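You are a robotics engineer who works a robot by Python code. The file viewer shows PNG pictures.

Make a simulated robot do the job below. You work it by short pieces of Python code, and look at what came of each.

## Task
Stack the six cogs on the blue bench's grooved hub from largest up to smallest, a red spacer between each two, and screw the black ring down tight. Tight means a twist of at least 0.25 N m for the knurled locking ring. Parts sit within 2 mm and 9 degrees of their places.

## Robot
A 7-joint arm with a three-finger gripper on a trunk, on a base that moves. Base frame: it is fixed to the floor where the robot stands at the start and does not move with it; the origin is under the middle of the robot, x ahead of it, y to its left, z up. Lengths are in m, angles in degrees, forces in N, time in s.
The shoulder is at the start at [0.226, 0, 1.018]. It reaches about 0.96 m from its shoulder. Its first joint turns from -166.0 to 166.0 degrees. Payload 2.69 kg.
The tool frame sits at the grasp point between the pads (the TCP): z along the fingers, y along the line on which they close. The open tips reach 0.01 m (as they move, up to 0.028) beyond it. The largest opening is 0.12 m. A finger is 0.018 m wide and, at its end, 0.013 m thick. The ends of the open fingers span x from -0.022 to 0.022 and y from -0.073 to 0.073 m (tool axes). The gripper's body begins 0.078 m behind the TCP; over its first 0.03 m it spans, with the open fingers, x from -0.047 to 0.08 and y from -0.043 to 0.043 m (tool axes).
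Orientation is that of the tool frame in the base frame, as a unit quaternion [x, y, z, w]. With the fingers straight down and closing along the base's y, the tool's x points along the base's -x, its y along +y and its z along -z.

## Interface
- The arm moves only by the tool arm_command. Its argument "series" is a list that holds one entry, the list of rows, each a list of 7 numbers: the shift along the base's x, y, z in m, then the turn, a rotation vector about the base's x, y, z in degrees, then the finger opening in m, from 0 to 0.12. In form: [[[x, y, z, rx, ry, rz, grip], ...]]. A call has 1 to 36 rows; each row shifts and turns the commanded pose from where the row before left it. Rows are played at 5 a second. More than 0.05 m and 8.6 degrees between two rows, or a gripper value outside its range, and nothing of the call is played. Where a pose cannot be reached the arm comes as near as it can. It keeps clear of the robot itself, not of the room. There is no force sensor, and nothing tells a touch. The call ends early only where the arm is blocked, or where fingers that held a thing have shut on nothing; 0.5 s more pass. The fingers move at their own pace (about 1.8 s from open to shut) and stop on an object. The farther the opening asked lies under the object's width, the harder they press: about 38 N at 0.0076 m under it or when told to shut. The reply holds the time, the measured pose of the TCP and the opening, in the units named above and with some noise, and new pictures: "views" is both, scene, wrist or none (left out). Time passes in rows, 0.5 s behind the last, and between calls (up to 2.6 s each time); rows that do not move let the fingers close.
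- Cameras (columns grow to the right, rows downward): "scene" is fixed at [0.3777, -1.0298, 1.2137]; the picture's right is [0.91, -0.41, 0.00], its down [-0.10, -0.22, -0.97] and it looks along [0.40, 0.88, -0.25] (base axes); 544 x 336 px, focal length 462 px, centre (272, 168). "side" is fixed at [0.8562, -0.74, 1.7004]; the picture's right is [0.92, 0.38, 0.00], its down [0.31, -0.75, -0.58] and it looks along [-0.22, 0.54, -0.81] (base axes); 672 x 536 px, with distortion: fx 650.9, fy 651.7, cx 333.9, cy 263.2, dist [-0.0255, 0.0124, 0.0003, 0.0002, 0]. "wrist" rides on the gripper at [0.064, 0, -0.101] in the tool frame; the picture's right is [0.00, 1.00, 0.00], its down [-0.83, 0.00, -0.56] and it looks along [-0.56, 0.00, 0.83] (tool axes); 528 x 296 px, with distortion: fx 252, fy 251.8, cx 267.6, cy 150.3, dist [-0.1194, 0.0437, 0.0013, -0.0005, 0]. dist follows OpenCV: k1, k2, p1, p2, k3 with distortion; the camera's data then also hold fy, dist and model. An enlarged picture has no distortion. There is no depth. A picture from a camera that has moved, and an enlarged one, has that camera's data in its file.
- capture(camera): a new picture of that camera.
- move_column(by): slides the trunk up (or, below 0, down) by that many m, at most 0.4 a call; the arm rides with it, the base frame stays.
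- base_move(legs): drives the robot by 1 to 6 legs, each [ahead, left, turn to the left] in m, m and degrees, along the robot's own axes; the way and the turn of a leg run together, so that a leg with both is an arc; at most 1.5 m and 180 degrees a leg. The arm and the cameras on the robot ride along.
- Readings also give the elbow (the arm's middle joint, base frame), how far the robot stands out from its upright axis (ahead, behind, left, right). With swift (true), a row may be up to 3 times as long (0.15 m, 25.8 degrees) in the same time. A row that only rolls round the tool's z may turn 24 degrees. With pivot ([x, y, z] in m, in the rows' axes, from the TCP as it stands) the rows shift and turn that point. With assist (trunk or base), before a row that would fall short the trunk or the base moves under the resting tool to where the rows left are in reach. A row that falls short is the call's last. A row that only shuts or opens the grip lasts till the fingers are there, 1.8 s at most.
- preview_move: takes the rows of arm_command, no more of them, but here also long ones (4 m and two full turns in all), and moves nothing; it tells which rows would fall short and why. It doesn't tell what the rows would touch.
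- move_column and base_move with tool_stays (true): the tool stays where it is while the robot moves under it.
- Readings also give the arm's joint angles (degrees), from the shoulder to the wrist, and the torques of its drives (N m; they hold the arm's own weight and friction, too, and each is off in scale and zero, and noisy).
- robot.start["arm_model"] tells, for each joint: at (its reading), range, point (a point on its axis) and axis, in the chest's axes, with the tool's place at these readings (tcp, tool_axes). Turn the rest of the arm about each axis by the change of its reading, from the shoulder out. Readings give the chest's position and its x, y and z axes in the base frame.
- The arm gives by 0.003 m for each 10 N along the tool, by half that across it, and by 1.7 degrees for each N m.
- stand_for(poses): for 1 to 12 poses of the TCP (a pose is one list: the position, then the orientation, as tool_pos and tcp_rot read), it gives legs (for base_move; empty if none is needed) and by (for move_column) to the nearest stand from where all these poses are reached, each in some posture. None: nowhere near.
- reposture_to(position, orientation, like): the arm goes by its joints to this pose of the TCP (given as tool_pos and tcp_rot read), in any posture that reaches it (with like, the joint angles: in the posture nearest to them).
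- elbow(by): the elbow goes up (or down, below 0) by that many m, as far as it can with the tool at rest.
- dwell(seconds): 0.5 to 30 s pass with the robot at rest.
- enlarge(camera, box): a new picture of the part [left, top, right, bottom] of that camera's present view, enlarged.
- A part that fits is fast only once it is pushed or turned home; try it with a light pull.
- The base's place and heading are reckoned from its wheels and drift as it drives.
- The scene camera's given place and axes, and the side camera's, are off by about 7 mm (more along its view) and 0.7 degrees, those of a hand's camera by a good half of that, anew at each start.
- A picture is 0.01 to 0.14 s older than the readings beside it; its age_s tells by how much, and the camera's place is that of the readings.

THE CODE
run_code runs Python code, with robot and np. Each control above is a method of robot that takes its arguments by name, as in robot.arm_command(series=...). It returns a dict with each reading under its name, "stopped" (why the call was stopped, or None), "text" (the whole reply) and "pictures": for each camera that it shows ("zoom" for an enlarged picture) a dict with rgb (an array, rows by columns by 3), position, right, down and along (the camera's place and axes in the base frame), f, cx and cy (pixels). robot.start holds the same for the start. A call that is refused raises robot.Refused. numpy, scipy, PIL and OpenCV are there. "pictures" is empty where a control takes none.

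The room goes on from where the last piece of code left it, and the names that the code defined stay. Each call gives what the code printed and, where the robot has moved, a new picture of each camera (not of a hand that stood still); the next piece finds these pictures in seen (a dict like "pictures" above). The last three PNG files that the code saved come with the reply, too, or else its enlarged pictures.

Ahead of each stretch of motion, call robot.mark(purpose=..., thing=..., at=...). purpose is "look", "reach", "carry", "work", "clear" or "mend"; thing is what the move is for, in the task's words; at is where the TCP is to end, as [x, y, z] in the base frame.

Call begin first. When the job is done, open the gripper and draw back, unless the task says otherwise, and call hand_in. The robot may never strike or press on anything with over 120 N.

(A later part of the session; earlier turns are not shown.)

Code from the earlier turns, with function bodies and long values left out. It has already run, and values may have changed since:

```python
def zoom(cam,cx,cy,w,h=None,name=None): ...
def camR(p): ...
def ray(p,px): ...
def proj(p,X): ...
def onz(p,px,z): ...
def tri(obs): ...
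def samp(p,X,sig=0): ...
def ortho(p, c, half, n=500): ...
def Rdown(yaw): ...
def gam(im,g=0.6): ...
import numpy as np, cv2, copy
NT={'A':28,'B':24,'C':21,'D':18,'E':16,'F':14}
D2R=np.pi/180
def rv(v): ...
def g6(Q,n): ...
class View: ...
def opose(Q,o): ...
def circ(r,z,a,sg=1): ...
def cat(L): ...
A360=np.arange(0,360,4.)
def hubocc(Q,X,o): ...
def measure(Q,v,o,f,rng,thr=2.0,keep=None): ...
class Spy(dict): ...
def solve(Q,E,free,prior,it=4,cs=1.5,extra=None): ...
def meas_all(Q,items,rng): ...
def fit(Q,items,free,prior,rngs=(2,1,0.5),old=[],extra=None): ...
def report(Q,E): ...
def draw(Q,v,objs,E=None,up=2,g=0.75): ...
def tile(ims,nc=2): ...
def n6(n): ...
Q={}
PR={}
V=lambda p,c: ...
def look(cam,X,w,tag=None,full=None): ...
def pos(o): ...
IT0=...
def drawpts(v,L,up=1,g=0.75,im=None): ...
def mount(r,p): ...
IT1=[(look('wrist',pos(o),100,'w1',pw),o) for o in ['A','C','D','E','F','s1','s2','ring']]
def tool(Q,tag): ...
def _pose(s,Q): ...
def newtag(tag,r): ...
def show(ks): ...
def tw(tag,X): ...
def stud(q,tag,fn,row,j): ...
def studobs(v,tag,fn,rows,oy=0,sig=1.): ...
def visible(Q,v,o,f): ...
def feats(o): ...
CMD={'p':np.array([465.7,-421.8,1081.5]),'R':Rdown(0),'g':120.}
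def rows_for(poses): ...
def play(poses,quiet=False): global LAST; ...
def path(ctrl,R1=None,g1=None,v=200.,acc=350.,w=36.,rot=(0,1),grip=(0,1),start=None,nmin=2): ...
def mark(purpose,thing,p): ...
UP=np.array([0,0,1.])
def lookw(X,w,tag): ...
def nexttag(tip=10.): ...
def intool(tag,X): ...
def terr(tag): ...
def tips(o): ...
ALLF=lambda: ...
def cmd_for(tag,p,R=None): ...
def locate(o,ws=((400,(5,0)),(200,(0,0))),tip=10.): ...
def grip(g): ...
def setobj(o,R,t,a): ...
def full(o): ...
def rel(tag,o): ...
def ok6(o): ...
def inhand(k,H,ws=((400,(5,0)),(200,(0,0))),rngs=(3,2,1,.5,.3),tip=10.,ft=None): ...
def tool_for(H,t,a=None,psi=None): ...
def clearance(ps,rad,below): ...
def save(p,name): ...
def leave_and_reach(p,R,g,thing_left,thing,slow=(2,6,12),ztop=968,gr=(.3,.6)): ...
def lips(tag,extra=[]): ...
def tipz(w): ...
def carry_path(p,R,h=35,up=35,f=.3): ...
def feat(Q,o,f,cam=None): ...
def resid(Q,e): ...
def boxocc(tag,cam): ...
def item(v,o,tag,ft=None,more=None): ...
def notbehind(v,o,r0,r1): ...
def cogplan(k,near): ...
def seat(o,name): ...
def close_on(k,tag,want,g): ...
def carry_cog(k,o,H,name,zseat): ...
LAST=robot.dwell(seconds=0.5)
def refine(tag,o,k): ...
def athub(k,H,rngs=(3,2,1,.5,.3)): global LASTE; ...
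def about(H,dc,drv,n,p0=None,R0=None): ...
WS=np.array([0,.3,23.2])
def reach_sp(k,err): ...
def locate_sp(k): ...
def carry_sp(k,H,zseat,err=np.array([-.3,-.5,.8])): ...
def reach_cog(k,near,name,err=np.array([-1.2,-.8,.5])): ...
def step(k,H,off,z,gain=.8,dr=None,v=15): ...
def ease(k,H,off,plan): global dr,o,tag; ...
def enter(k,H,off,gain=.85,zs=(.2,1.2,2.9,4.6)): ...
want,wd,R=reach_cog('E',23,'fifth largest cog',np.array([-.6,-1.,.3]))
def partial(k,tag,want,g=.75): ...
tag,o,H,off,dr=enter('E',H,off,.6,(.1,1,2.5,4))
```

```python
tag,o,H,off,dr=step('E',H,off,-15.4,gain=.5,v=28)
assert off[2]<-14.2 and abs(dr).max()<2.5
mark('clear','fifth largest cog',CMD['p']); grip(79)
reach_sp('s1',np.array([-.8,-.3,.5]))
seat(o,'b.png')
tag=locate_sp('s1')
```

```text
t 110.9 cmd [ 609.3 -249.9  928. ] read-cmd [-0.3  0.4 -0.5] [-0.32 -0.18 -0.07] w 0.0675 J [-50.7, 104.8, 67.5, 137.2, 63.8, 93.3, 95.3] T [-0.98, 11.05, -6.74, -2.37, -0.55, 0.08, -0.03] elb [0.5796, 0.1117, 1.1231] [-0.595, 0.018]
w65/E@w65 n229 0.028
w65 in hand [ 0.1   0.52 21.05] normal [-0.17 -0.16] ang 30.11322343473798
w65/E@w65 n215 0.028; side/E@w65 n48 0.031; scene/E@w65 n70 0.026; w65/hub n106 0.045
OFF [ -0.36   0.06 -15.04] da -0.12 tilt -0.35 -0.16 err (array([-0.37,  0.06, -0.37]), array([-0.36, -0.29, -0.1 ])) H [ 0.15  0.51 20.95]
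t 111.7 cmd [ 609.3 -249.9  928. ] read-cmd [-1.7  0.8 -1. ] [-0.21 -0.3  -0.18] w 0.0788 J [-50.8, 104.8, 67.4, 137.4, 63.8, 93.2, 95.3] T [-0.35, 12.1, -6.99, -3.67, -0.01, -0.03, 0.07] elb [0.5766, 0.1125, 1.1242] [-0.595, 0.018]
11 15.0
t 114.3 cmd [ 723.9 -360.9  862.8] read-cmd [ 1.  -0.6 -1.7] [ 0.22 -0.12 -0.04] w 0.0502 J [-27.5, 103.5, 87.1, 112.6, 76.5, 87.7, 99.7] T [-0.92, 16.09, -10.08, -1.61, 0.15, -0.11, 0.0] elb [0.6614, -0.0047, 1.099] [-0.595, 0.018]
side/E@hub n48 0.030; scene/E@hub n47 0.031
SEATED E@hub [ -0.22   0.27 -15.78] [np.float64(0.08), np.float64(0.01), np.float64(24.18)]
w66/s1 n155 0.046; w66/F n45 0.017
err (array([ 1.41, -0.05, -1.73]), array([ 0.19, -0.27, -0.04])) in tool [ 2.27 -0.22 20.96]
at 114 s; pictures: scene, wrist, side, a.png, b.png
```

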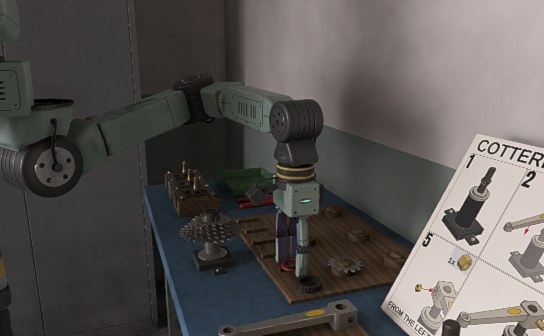

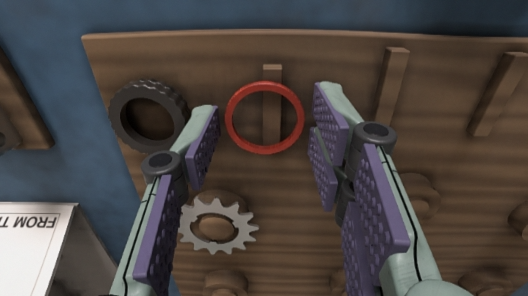

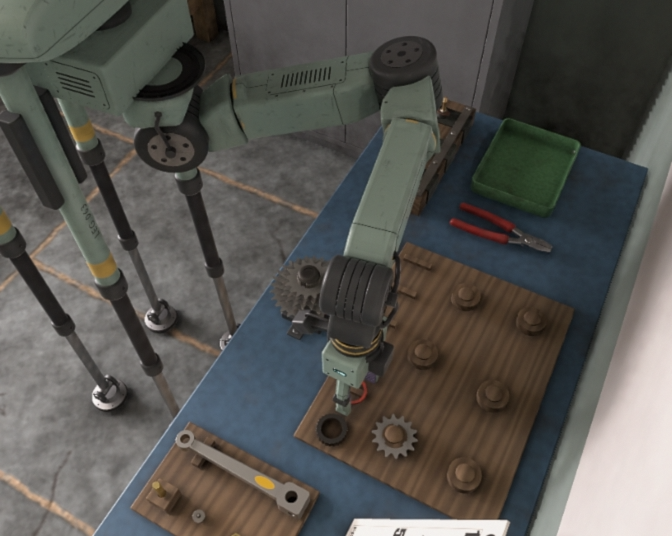

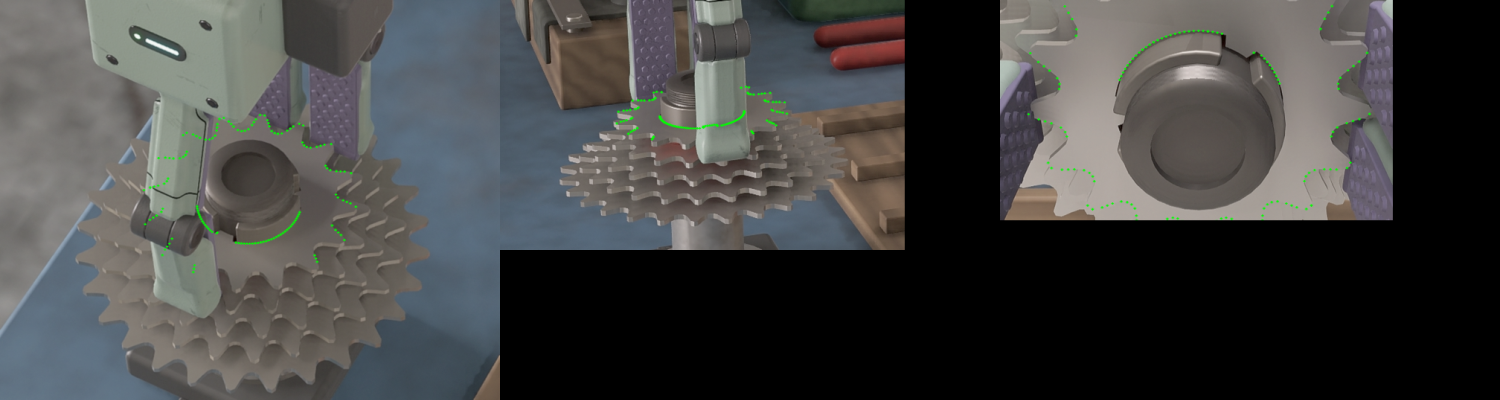

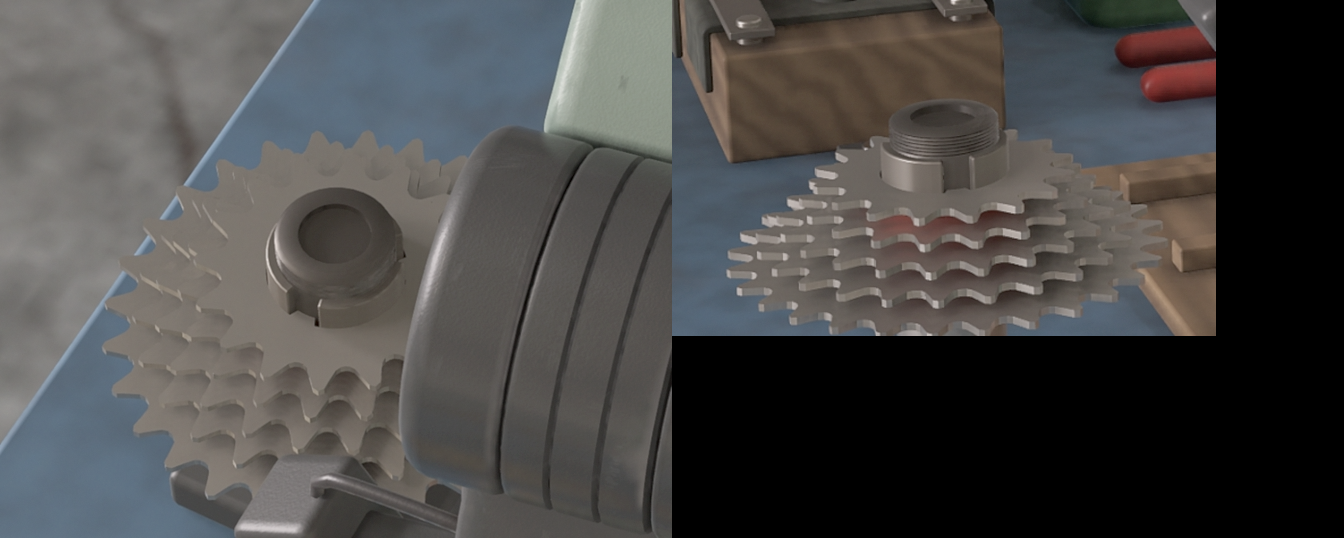

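```python
vr=lookw(pos('ring')-UP*4,150,tag); save(draw(Q,vr,['ring'],up=2.5,g=.5),'c.png')
tag,o,IT,E,H=close_on('s1',tag,partial('s1',tag,WS,.8),36.5)
assert 0.039<LAST['gripper_width']<0.043 and np.linalg.norm(H[1]-WS)<2 and abs(H[0][:2,2]).max()<0.05
tag,o,H,off,dr=carry_sp('s1',H,-11.5,np.array([0,-.2,-.2]))
H,off,ok=ease('s1',H,off,[(-2.2,.4,3)])
if ok and np.linalg.norm(off[:2])<1.1: tag,o,H,off,dr=enter('s1',H,off,.65)
```

```text
t 115.4 cmd [ 722.  -361.1  864.5] read-cmd [ 1.4 -0.3 -1.9] [ 0.22 -0.12 -0.04] w 0.0413 J [-27.4, 103.8, 86.8, 112.8, 76.2, 87.8, 99.4] T [-0.72, 15.9, -9.8, -1.64, 0.05, -0.01, 0.1] elb [0.6596, -0.0066, 1.1027] [-0.595, 0.018]
w67/s1@w67 n139 0.040
w67 in hand [ 0.21  0.46 23.18] normal [-0.6   0.24] ang 5.037383462182223
12 21.9
min dist below cogs 154.14294695888475
t 118.2 cmd [ 609.5 -249.8  947.6] read-cmd [-2.  -0.9 -0.9] [ 0.22 -0.12 -0.04] w 0.0413 J [-49.9, 106.8, 65.1, 135.1, 60.7, 94.8, 94.7] T [-0.88, 11.22, -7.18, -4.15, 0.18, -0.07, 0.03] elb [0.5782, 0.1037, 1.1364] [-0.595, 0.018]
w68/s1@w68 n142 0.043
w68 in hand [ 0.16  0.42 23.33] normal [0.3  0.44] ang 5.041443148015567
w68/s1@w68 n129 0.042; side/s1@w68 n69 0.056; scene/s1@w68 n52 0.107; w68/E@hub n24 0.061; w68/hub n101 0.043
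OFF [-0.97 -2.47  1.81] da 0.00 tilt 0.25 0.14 err (array([-1.15, -2.69, -0.48]), array([ 0.09, -0.2 ,  0.17])) H [ 0.11  0.45 23.59]
t 119.1 cmd [ 609.9 -248.9  943.6] read-cmd [-0.4  0.1 -1.3] [ 0.22 -0.12 -0.04] w 0.0413 J [-50.4, 106.3, 65.5, 135.6, 61.3, 94.6, 95.0] T [-0.85, 11.37, -7.91, -3.45, 0.12, -0.06, 0.01] elb [0.5778, 0.1065, 1.133] [-0.595, 0.018]
w69/s1@w69 n118 0.062
w69 in hand [ 0.25  0.51 23.19] normal [-1.3   0.31] ang 4.867266950422995
w69/s1@w69 n113 0.065; side/s1@w69 n46 0.051; scene/s1@w69 n61 0.074; w69/E@hub n35 0.061; w69/hub n111 0.027
OFF [-0.72  0.49 -2.4 ] da 0.00 tilt -0.49 0.18 err (array([-1.35, -0.79, -0.7 ]), array([ 0.05, -0.32, -0.  ])) H [ 0.11  0.54 23.57]
t 120.4 cmd [ 610.4 -249.2  939. ] read-cmd [-1.5  1.2  1.1] [ 0.11 -0.12 -0.04] w 0.0413 J [-50.5, 106.0, 66.0, 135.8, 61.8, 94.4, 95.0] T [-0.63, 12.48, -7.0, -3.33, 0.15, 0.24, -0.03] elb [0.5793, 0.1103, 1.1304] [-0.595, 0.018]
w70/s1@w70 n123 0.046
w70 in hand [ 0.19  0.49 23.35] normal [-0.98  0.05] ang 4.828766645120741
w70/s1@w70 n114 0.049; side/s1@w70 n55 0.044; scene/s1@w70 n55 0.107; w70/E@hub n41 0.053; w70/F n6 0.015; w70/hub n114 0.025
OFF [-0.13  0.51 -5.29] da 0.00 tilt -0.27 0.34 err (array([-1.18, -0.45,  0.98]), array([ 0.04, -0.24,  0.01])) H [ 0.12  0.54 23.53]
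at 120 s; pictures: scene, wrist, side, c.png, a.png
```

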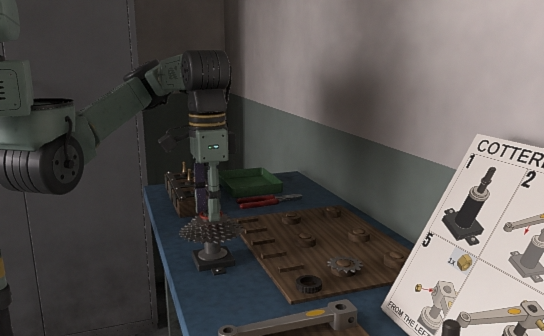

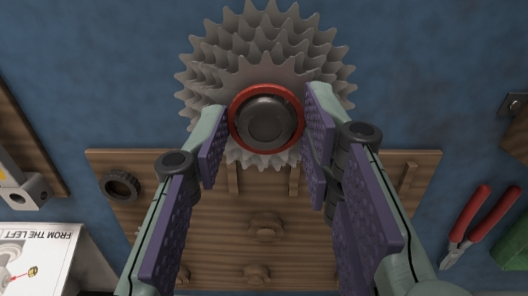

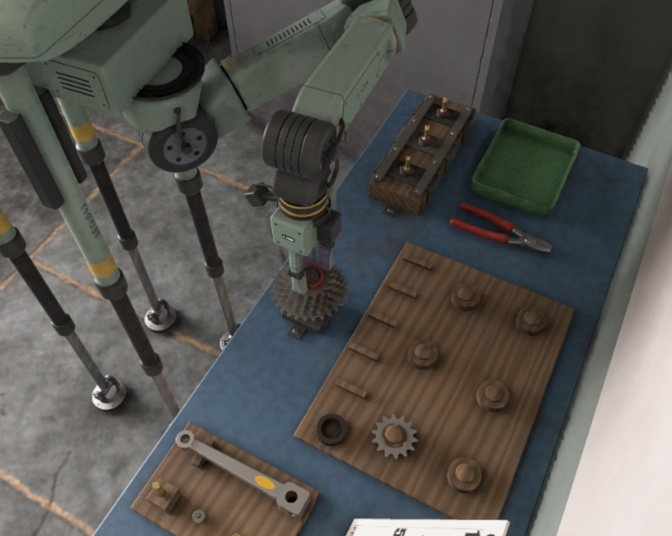

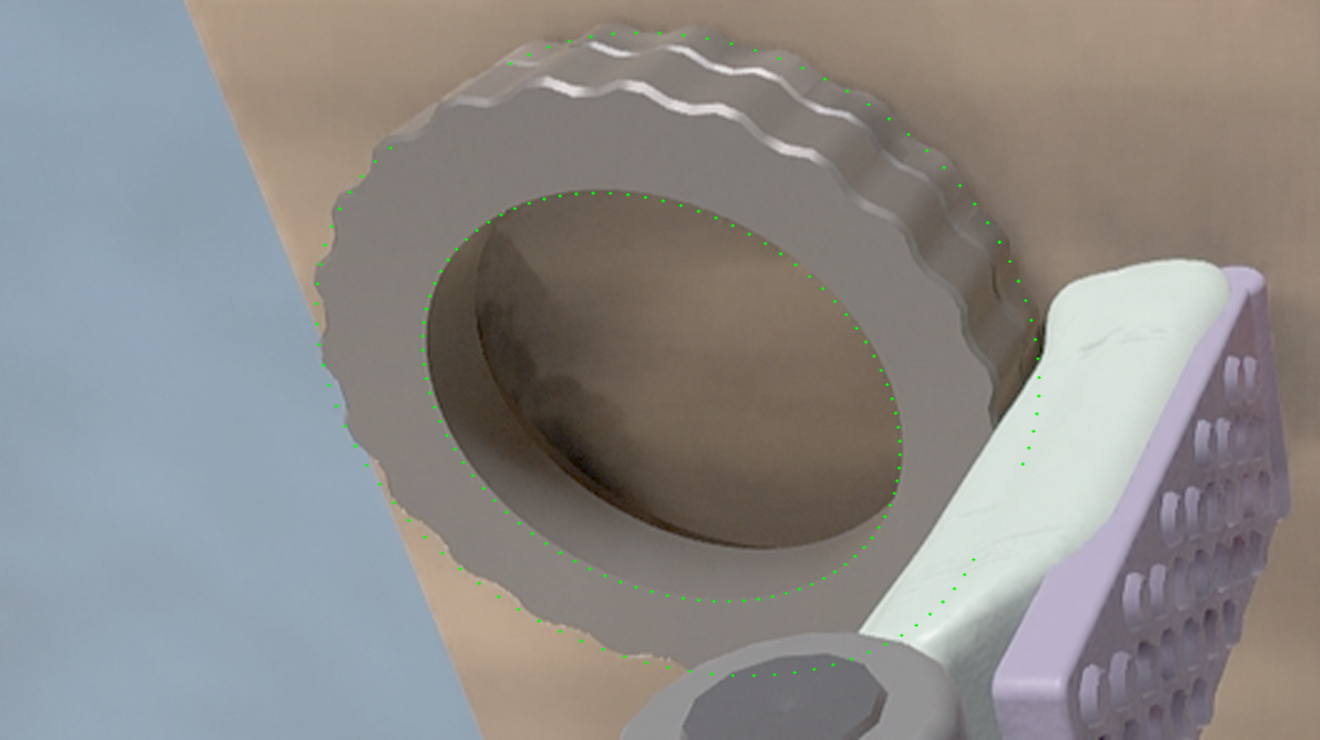

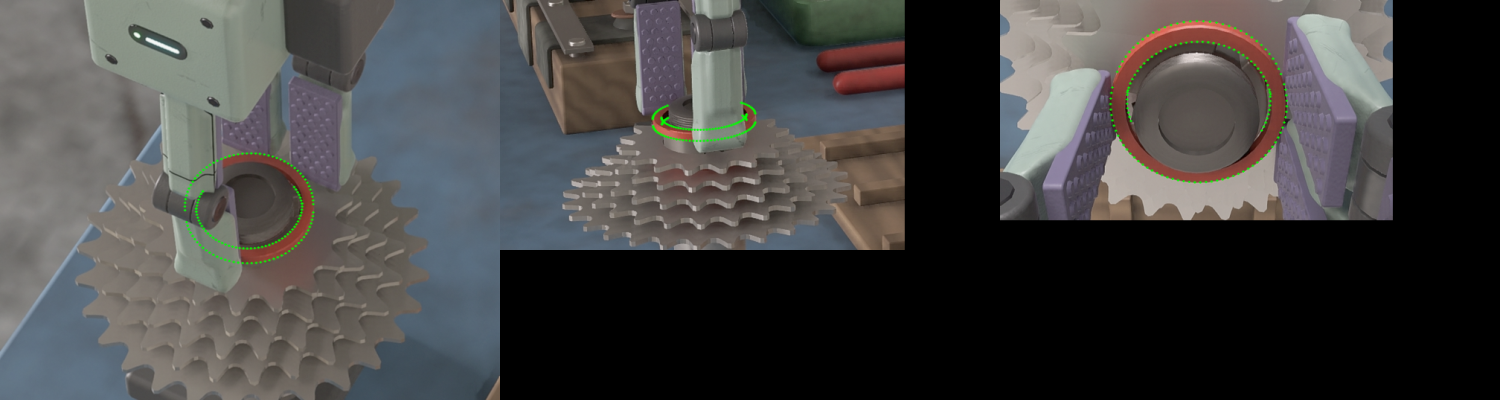

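```python
tag,o,H,off,dr=enter('s1',H,off,1.,(0,1.2,3,4.4))
```

```text
t 121.3 cmd [ 610.5 -249.7  934.6] read-cmd [-0.2 -0.  -1.8] [ 0.23 -0.01 -0.04] w 0.0413 J [-50.2, 105.8, 66.8, 136.1, 62.5, 94.0, 94.9] T [-0.33, 11.65, -7.37, -4.49, 0.81, -0.18, 0.05] elb [0.5795, 0.1071, 1.1295] [-0.595, 0.018]
w71/s1@w71 n50 0.026
w71 in hand [-0.01  0.47 23.81] normal [-0.41  0.08] ang 4.777258638616843
w71/s1@w71 n83 0.048; side/s1@w71 n41 0.048; scene/s1@w71 n52 0.129; w71/E@hub n60 0.037; w71/F n7 0.013; w71/hub n108 0.038
OFF [  0.34  -0.01 -10.89] da 0.00 tilt -0.05 0.02 err (array([-0.88, -0.41,  0.12]), array([ 0.07, -0.08,  0.  ])) H [ 0.01  0.48 23.89]
at 121 s; pictures: scene, wrist, side, a.png
```

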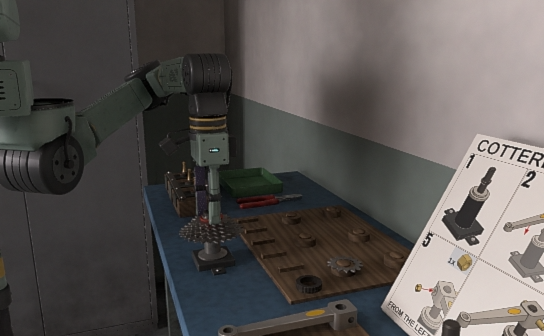

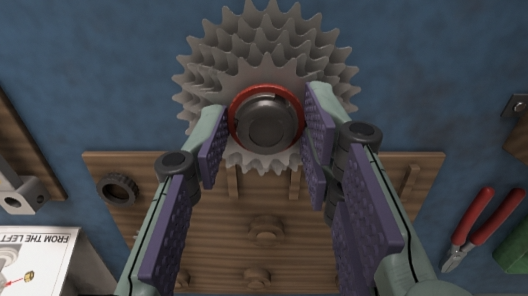

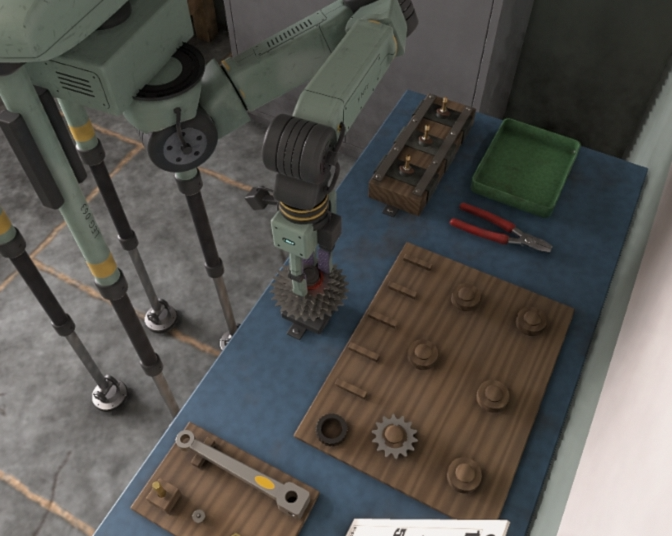

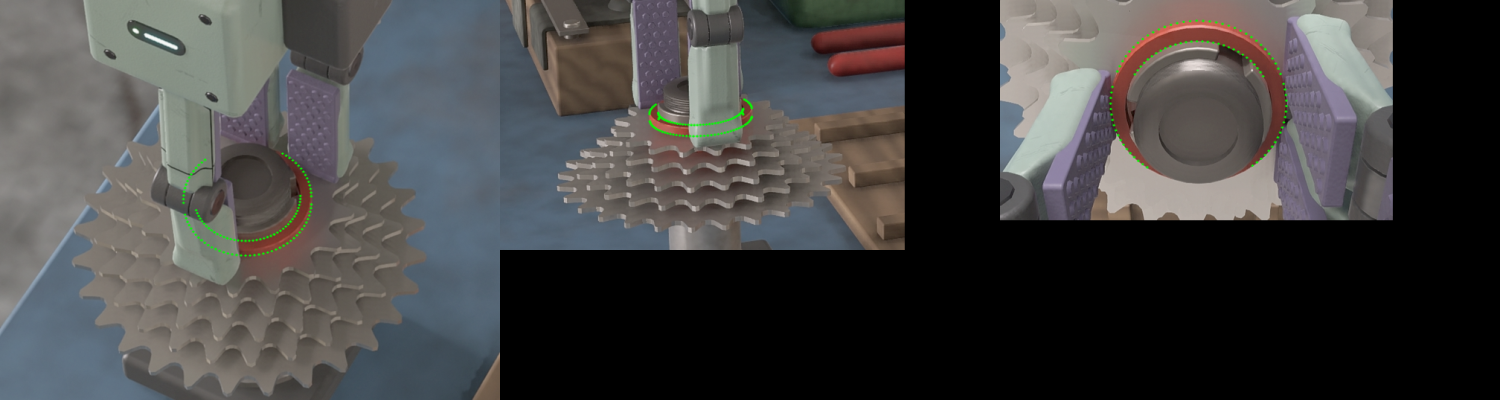

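```python
mark('clear','red spacer',CMD['p']); grip(50)
want,wd,R=reach_cog('F',-28,'smallest cog',np.array([-.4,-1.3,0]))
seat(o,'b.png')
tag,IT,E=locate('F',((240,(4,0)),(170,(0,0)))); print(want)
```

```text
t 122.1 cmd [ 610.5 -249.7  934.6] read-cmd [ 1.  -0.3 -1.5] [ 0.12  0.11 -0.04] w 0.0504 J [-50.1, 105.8, 67.0, 135.8, 62.5, 94.1, 95.0] T [-0.49, 12.5, -7.27, -3.26, 0.11, -0.02, -0.03] elb [0.5776, 0.1068, 1.1307] [-0.595, 0.018]
13 15.3
t 125.1 cmd [ 802.1 -404.3  866.7] read-cmd [-0.6  0.2 -1.8] [ 0.36  0.03 -0.32] w 0.0694 J [-17.3, 99.7, 87.2, 93.2, 80.1, 92.5, 131.9] T [-0.81, 19.56, -10.64, -1.36, 0.1, -0.06, 0.03] elb [0.6841, -0.0643, 1.0833] [-0.595, 0.018]
side/s1@hub n58 0.038; scene/s1@hub n50 0.066
SEATED s1@hub [  0.06   0.12 -12.51] [np.float64(-0.66), np.float64(0.04)]
w72/F n293 0.012
w72 err (array([-1.16,  0.03, -0.67]), array([ 0.2 ,  0.05, -0.21])) F in tool [-1.35  0.72 21.49]
[ 0.    1.58 22.16]
at 125 s; pictures: scene, wrist, side, b.png
```

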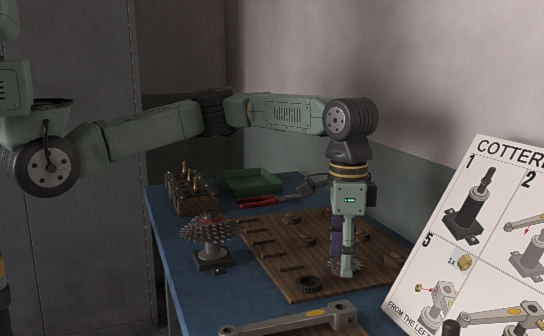

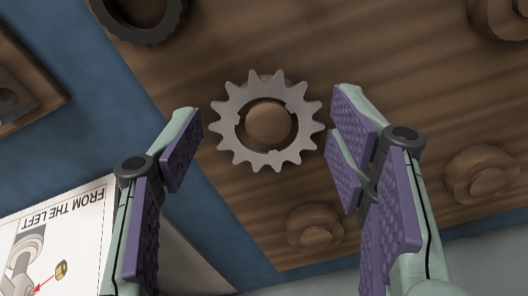

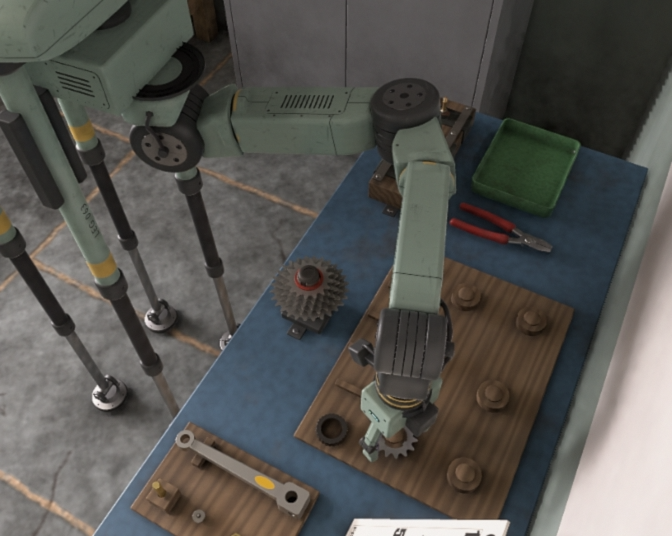

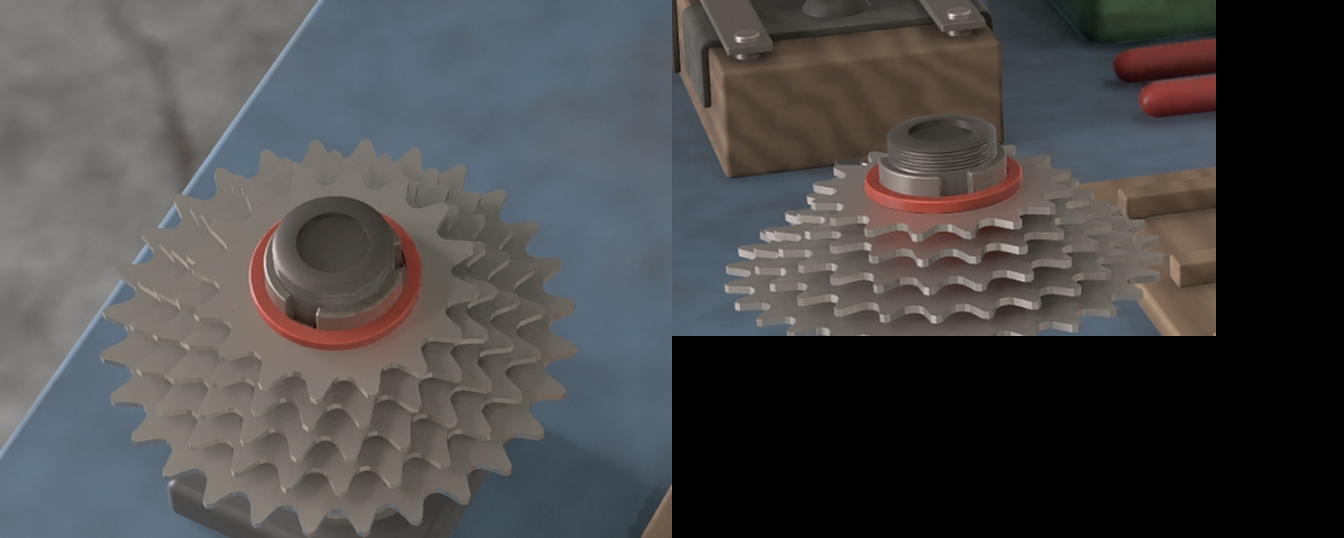

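```python
tag,o,IT,E,H=close_on('F',tag,partial('F',tag,want+[0,-1.1,0],.8),wd-8.5)
assert abs(LAST['gripper_width']*1000-wd+1.7)<2 and np.linalg.norm(H[1]-want)<2.2 and abs(H[0][:2,2]).max()<0.04
ERRH=np.array([-.3,-.4,.2])
tag,o,H,off,dr=carry_cog('F',o,H,'smallest cog',-10.3)
H,off,ok=ease('F',H,off,[(2.3,.5,4),(-3.8,.6,.8)])
if ok and np.linalg.norm(off[:2])<.75: tag,o,H,off,dr=enter('F',H,off,.55,(.1,1,2.5,4))
```

```text
t 126.4 cmd [ 803.1 -404.6  867.2] read-cmd [-0.3  1.2 -1.8] [ 0.36  0.03 -0.32] w 0.0593 J [-17.1, 99.8, 87.1, 92.9, 80.1, 92.6, 132.0] T [-0.46, 19.42, -10.48, -1.13, 0.05, 0.01, 0.06] elb [0.6853, -0.0653, 1.0819] [-0.595, 0.018]
w73/F@w73 n295 0.010
w73 in hand [ 0.13 -0.   22.6 ] normal [0.16 0.15] ang 12.807658083964773
14 22.7 [ 179.85   -0.16 -168.35]
t 129.5 cmd [ 609.9 -249.2  949.1] read-cmd [-1.3 -0.   1.2] [ 0.1  -0.05 -0.29] w 0.0593 J [-51.7, 109.2, 65.5, 134.9, 59.2, 92.8, 80.3] T [-0.72, 11.7, -7.9, -3.85, 0.12, -0.11, -0.04] elb [0.5654, 0.1072, 1.1504] [-0.595, 0.018]
w74/F@w74 n268 0.020
w74 in hand [ 0.16  0.   22.57] normal [0.22 0.19] ang 12.831069379200008
w74/F@w74 n265 0.022; side/F@w74 n64 0.016; scene/F@w74 n81 0.046; w74/hub n101 0.029
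OFF [-0.53  0.33  5.62] da -0.25 tilt -0.06 -0.29 err (array([-0.9 , -0.07,  0.79]), array([ 0.02, -0.27, -0.27])) H [ 0.17 -0.   22.56]
t 130.3 cmd [ 610.1 -249.4  945.8] read-cmd [ 0.1 -1.6 -1.1] [ 0.11 -0.16 -0.29] w 0.0593 J [-51.4, 109.1, 66.2, 135.0, 59.8, 92.4, 80.2] T [-1.06, 11.24, -7.68, -3.56, 0.17, -0.11, 0.03] elb [0.5683, 0.1047, 1.1519] [-0.595, 0.018]
w75/F@w75 n256 0.020
w75 in hand [ 0.13 -0.01 22.61] normal [0.22 0.19] ang 12.841881475440475
w75/F@w75 n250 0.021; side/F@w75 n67 0.026; scene/F@w75 n81 0.023; w75/hub n87 0.021
OFF [ 0.47 -1.11  1.65] da -0.23 tilt -0.03 -0.23 err (array([-0.14, -1.35,  0.15]), array([ 0.03, -0.19, -0.26])) H [ 0.16 -0.01 22.57]
HALT: offset
at 130 s; pictures: scene, wrist, side, a.png
```

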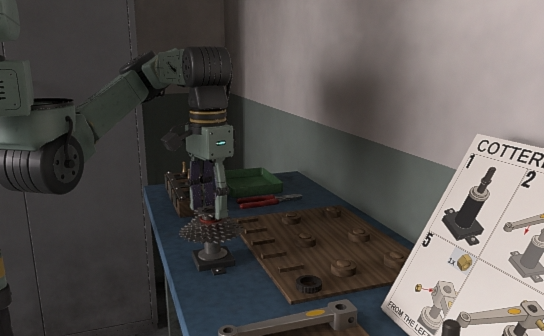

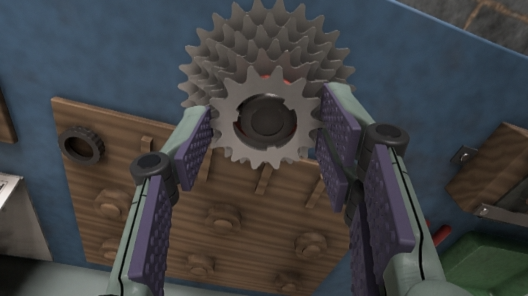

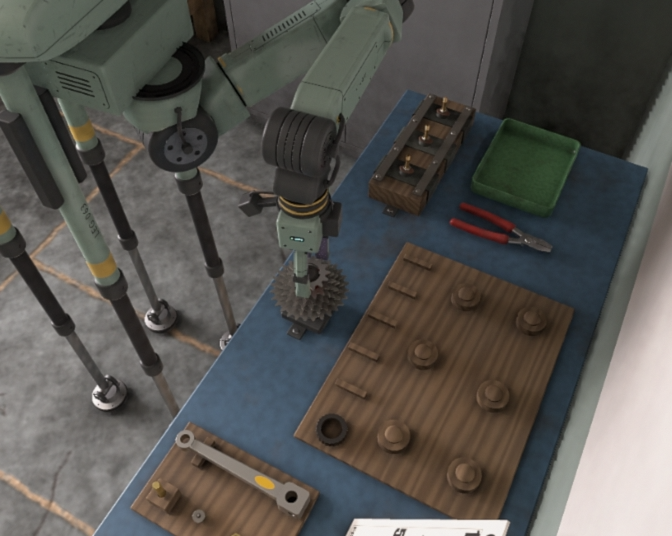

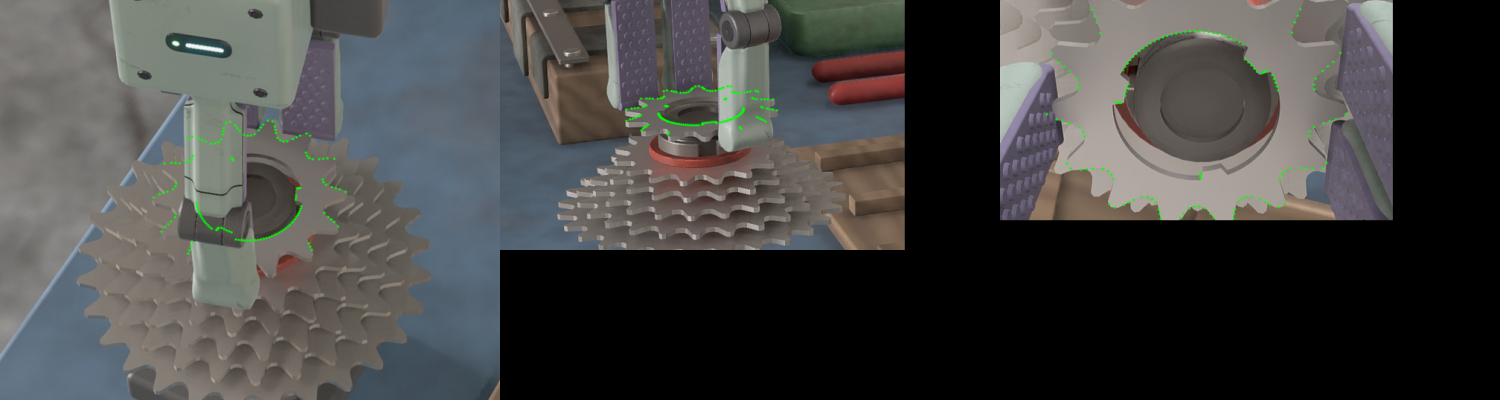

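```python
tag,o,H,off,dr=enter('F',H,off,.6,(0,.6,2.2,4,5.2))
if np.linalg.norm(off[:2])<.75 and abs(dr).max()<2 and off[2]<-2.5: tag,o,H,off,dr=enter('F',H,off,.55,np.array([.02,.25,.65,1])*(off[2]+9.3))
```

```text
t 131.5 cmd [ 609.9 -248.7  940.6] read-cmd [-1.6 -0.7 -0.6] [ 0.11 -0.16 -0.29] w 0.0593 J [-51.5, 108.8, 66.8, 135.6, 60.5, 92.0, 80.0] T [-0.98, 11.27, -7.5, -3.61, 0.01, -0.17, 0.02] elb [0.57, 0.1061, 1.1472] [-0.595, 0.018]
w76/F@w76 n251 0.019
w76 in hand [ 0.07 -0.   22.57] normal [0.11 0.27] ang 12.954415028509372
w76/F@w76 n243 0.020; side/F@w76 n67 0.026; scene/F@w76 n74 0.047; w76/hub n108 0.035
OFF [-0.27 -0.51 -3.46] da -0.12 tilt -0.19 -0.37 err (array([-0.72, -1.42,  0.18]), array([-0.  , -0.36, -0.26])) H [ 0.1   0.   22.52]
t 132.6 cmd [ 610.  -248.4  934.8] read-cmd [ 0.1 -0.6 -0.6] [-0.01 -0.06 -0.29] w 0.0593 J [-51.6, 108.3, 67.7, 136.1, 61.4, 91.5, 80.0] T [-1.0, 11.43, -7.68, -4.0, 0.24, 0.15, -0.01] elb [0.5706, 0.107, 1.1446] [-0.595, 0.018]
w77/F@w77 n153 0.016
w77 in hand [ 0.01 -0.02 22.66] normal [0.13 0.21] ang 12.951059932326613
w77/F@w77 n229 0.029; side/F@w77 n56 0.034; scene/F@w77 n58 0.041; w77/hub n107 0.037
OFF [ 0.15  0.24 -9.9 ] da -0.17 tilt -0.04 -0.34 err (array([-0.4 , -0.91, -0.42]), array([-0.04, -0.3 , -0.33])) H [ 0.13 -0.02 22.51]
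at 133 s; pictures: scene, wrist, side, a.png
```

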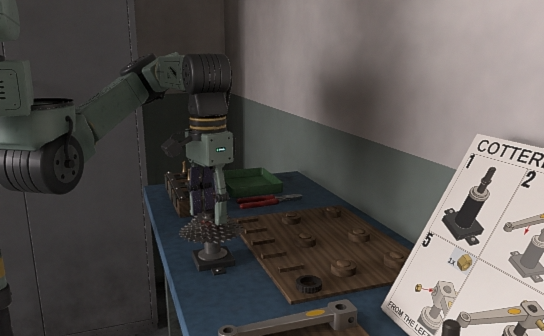

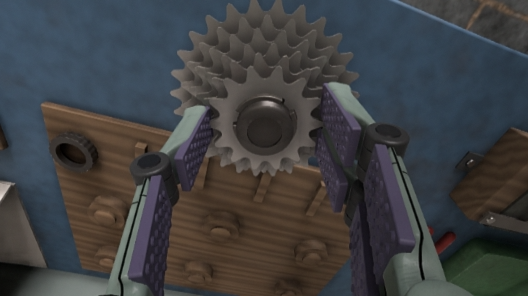

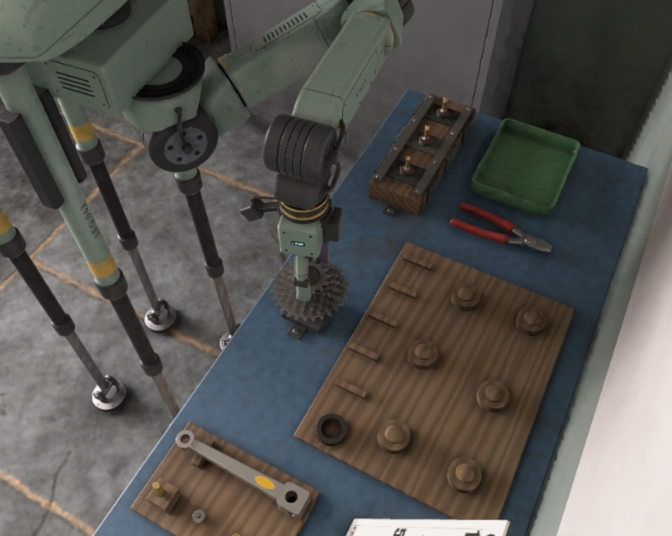

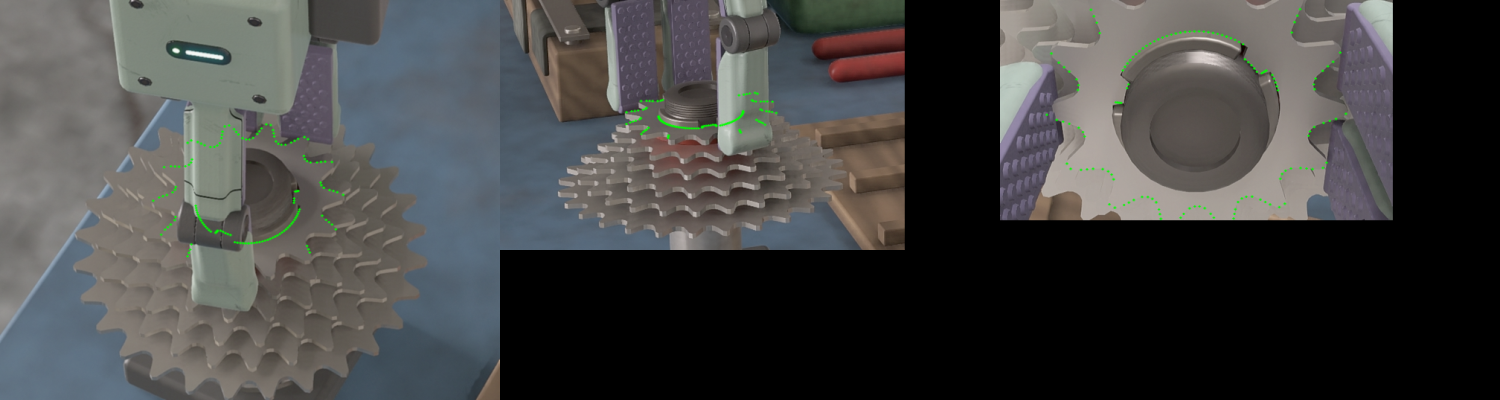

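```python
mark('clear','smallest cog',CMD['p']); grip(71)
WR=np.array([0,.3,19.3]); RR=Rdown(130)
p=pos('ring')-RR.apply(WR)+UP*1.5; p0=CMD['p']
ps=path([np.r_[p0[:2],958],np.r_[p0[:2],978],np.r_[p[:2],965],p+UP*25,p],RR,56,v=120,acc=250,w=42,rot=(.04,.96),grip=(.15,.5))
print(len(ps),clearance(ps,25,28),pos('ring'),Q['ring.t'])
print(robot.preview_move(series=[rows_for(ps)])['text'])
mark('reach','black ring',p); play(ps)
seat(o,'b.png')
tag=nexttag(27.)
IT=[item(lookw(pos('ring'),170,tag),'ring',tag)]
E,sd=fit(Q,IT,n6(tag),PR,(3,2,1,.5)); report(Q,E); print('err',terr(tag),'in tool',intool(tag,pos('ring')))
save(draw(Q,IT[0][0],['ring'],g=.5),'a.png')
```

```text
t 133.4 cmd [ 610.  -248.4  934.8] read-cmd [ 0.1 -0.5 -0.6] [-0.01 -0.06 -0.29] w 0.0713 J [-51.6, 108.3, 67.7, 136.1, 61.4, 91.5, 80.0] T [-0.38, 12.31, -7.31, -3.62, 0.07, -0.11, 0.01] elb [0.5706, 0.107, 1.1446] [-0.595, 0.018]
19 21.9 [ 718.29 -424.84  839.45] 11.018440919454404
every row is in reach
t 137.6 cmd [ 718.5 -424.6  860.3] read-cmd [ 0.7 -1.9 -0.6] [ 0.05  0.1  -0.16] w 0.0558 J [-17.1, 108.3, 92.3, 106.3, 72.9, 83.0, -37.7] T [-0.51, 17.06, -10.43, -2.32, 0.13, -0.1, -0.03] elb [0.6707, -0.067, 1.1314] [-0.595, 0.018]
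side/F@hub n48 0.062; scene/F@hub n43 0.028
SEATED F@hub [  0.1    0.33 -10.46] [np.float64(-0.03), np.float64(-0.0), np.float64(24.31)]
w78/ring n145 0.037
err (array([ 0.69, -0.56, -0.05]), array([ 0.12,  0.13, -0.16])) in tool [-0.8   0.46 20.75]
at 138 s; pictures: scene, wrist, side, b.png, a.png
```

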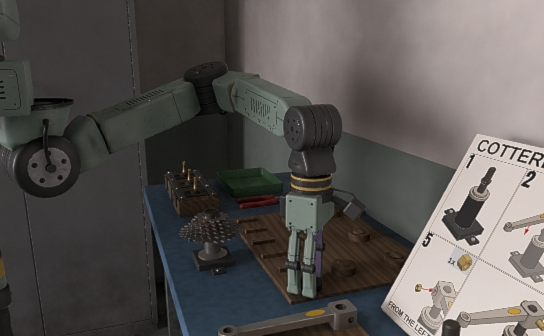

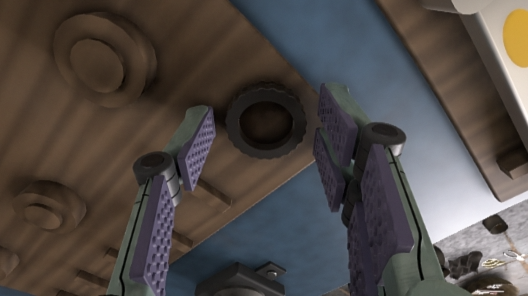

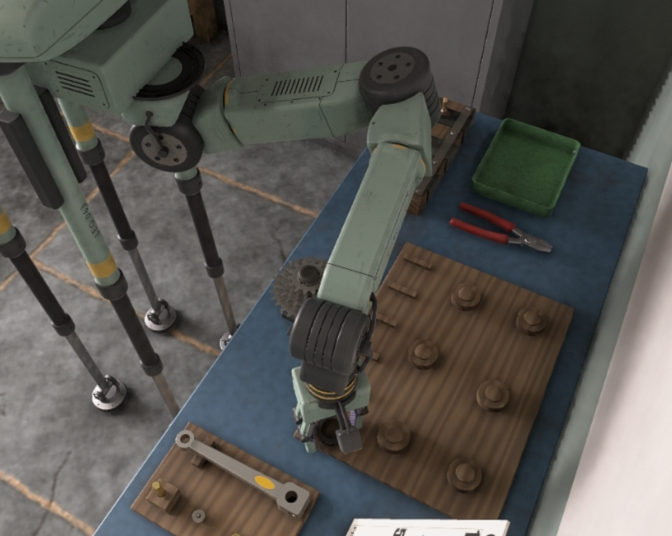

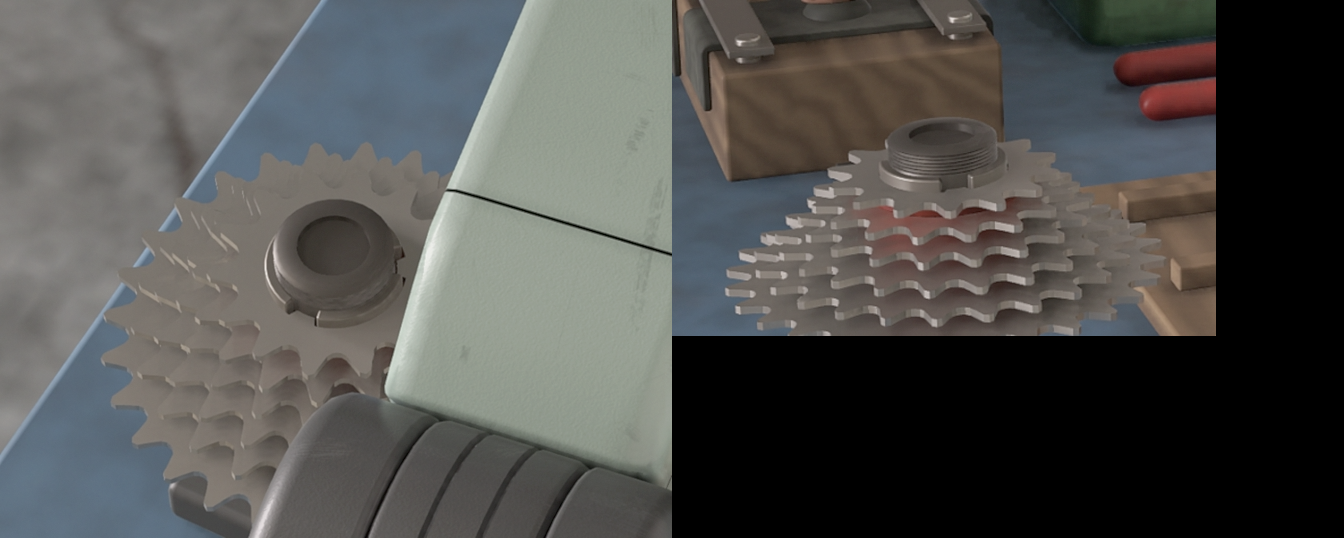

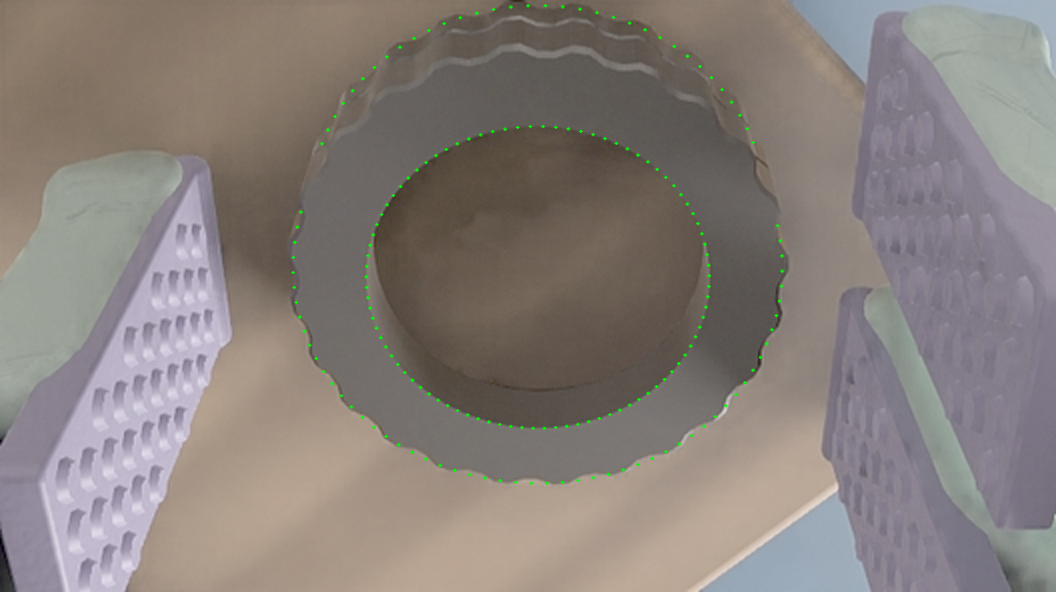

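```python
_feat2=feat; _vis1=visible; _feats1=feats
A2=np.arange(0,360,2.); NK=24
def feat(Q,o,f,cam=None):
    if f not in('ro','rob','rib'): return _feat2(Q,o,f,cam)
    R,t=opose(Q,o)
    if f=='rib': X,T,N=circ(Q['ring.ri'],-Q['ring.ti'],A360,-1)
    else: X,T,N=circ(Q['ring.ro']+Q['ring.amp']*np.cos(NK*(A2-Q[o+'.a'])*D2R),-Q['ring.zc'] if f=='ro' else -Q['ring.t'],A2)
    return X@R.T+t,T@R.T,N@R.T
def visible(Q,v,o,f):
    X,T,N,m=_vis1(Q,v,o,f)
    if f=='rib':
        h=v.pose(Q)[1]-X; h[:,2]=0; h/=np.linalg.norm(h,axis=1,keepdims=True); m=m&((h*N).sum(1)>(.3 if v.cam!='scene' else .7))
    return X,T,N,m
def feats(o): return ['ri','rib','ro','rob'] if o.startswith('ring') else _feats1(o)
def ok6(o): return [o+s for s in('.x','.y','.z','.tx','.ty')]+([o+'.a'] if o[0] in NT or o[0]=='r' else [])
Q.update({'ring.ti':6.,'ring.amp':0.,'ring.a':0.,'ring.zc':.2})
v=IT[0][0]; e=measure(Q,v,'ring','ro',.9); rr=-resid(Q,e)*e['sig']/e['sc']; aa=A2[e['I']]
cs={n:(rr*np.exp(1j*n*aa*D2R)).mean()*2 for n in range(18,32)}; print({n:round(abs(c),2) for n,c in cs.items()})
Q['ring.amp']=.35; Q['ring.a']=np.angle(cs[24])/D2R/24
ITr=[i for i in IT0+IT1 if i[1]=='ring']+IT+[item(vr,'ring',vr.tag)]
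ks=['ring.'+s for s in('x','y','z','a','ri','ro','t','ti','amp','zc')]
E,sd=fit(Q,ITr,ks+n6(tag)+n6(vr.tag)[:3],PR,(.8,.5,.3)); report(Q,E); show(ks); print(intool(tag,pos('ring')))
tag,o,IT,E,H=close_on('ring',tag,partial('ring',tag,WR,.8),34)
save(draw(Q,IT[0][0],[o],g=.5),'a.png')
```

```text
{18: np.float64(0.01), 19: np.float64(0.02), 20: np.float64(0.01), 21: np.float64(0.06), 22: np.float64(0.03), 23: np.float64(0.17), 24: np.float64(0.27), 25: np.float64(0.13), 26: np.float64(0.04), 27: np.float64(0.04), 28: np.float64(0.01), 29: np.float64(0.04), 30: np.float64(0.02), 31: np.float64(0.06)}
side/ring n249 0.042; scene/ring n259 0.058; w0/ring n251 0.077; w1/ring n265 0.070; w78/ring n259 0.027; w66/ring n225 0.021
ring.x 718.29, ring.y -424.81, ring.z 839.46, ring.a 0.33, ring.ri 15.03, ring.ro 21.60, ring.t 10.77, ring.ti 6.54, ring.amp 0.36, ring.zc 0.35
[-0.95  0.5  21.03]
t 139.0 cmd [ 717.9 -424.2  858.9] read-cmd [ 0.2  1.3 -0.8] [ 0.05  0.1  -0.16] w 0.0425 J [-17.3, 108.2, 92.3, 106.7, 73.0, 82.8, -37.8] T [-0.55, 17.06, -9.97, -2.11, 0.1, -0.06, 0.01] elb [0.6714, -0.0661, 1.1286] [-0.595, 0.018]
w79/ring@w79 n259 0.027
w79 in hand [ 0.62 -0.05 19.71] normal [-0.48  0.07] ang -129.52731514754
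at 139 s; pictures: scene, wrist, side, a.png
```

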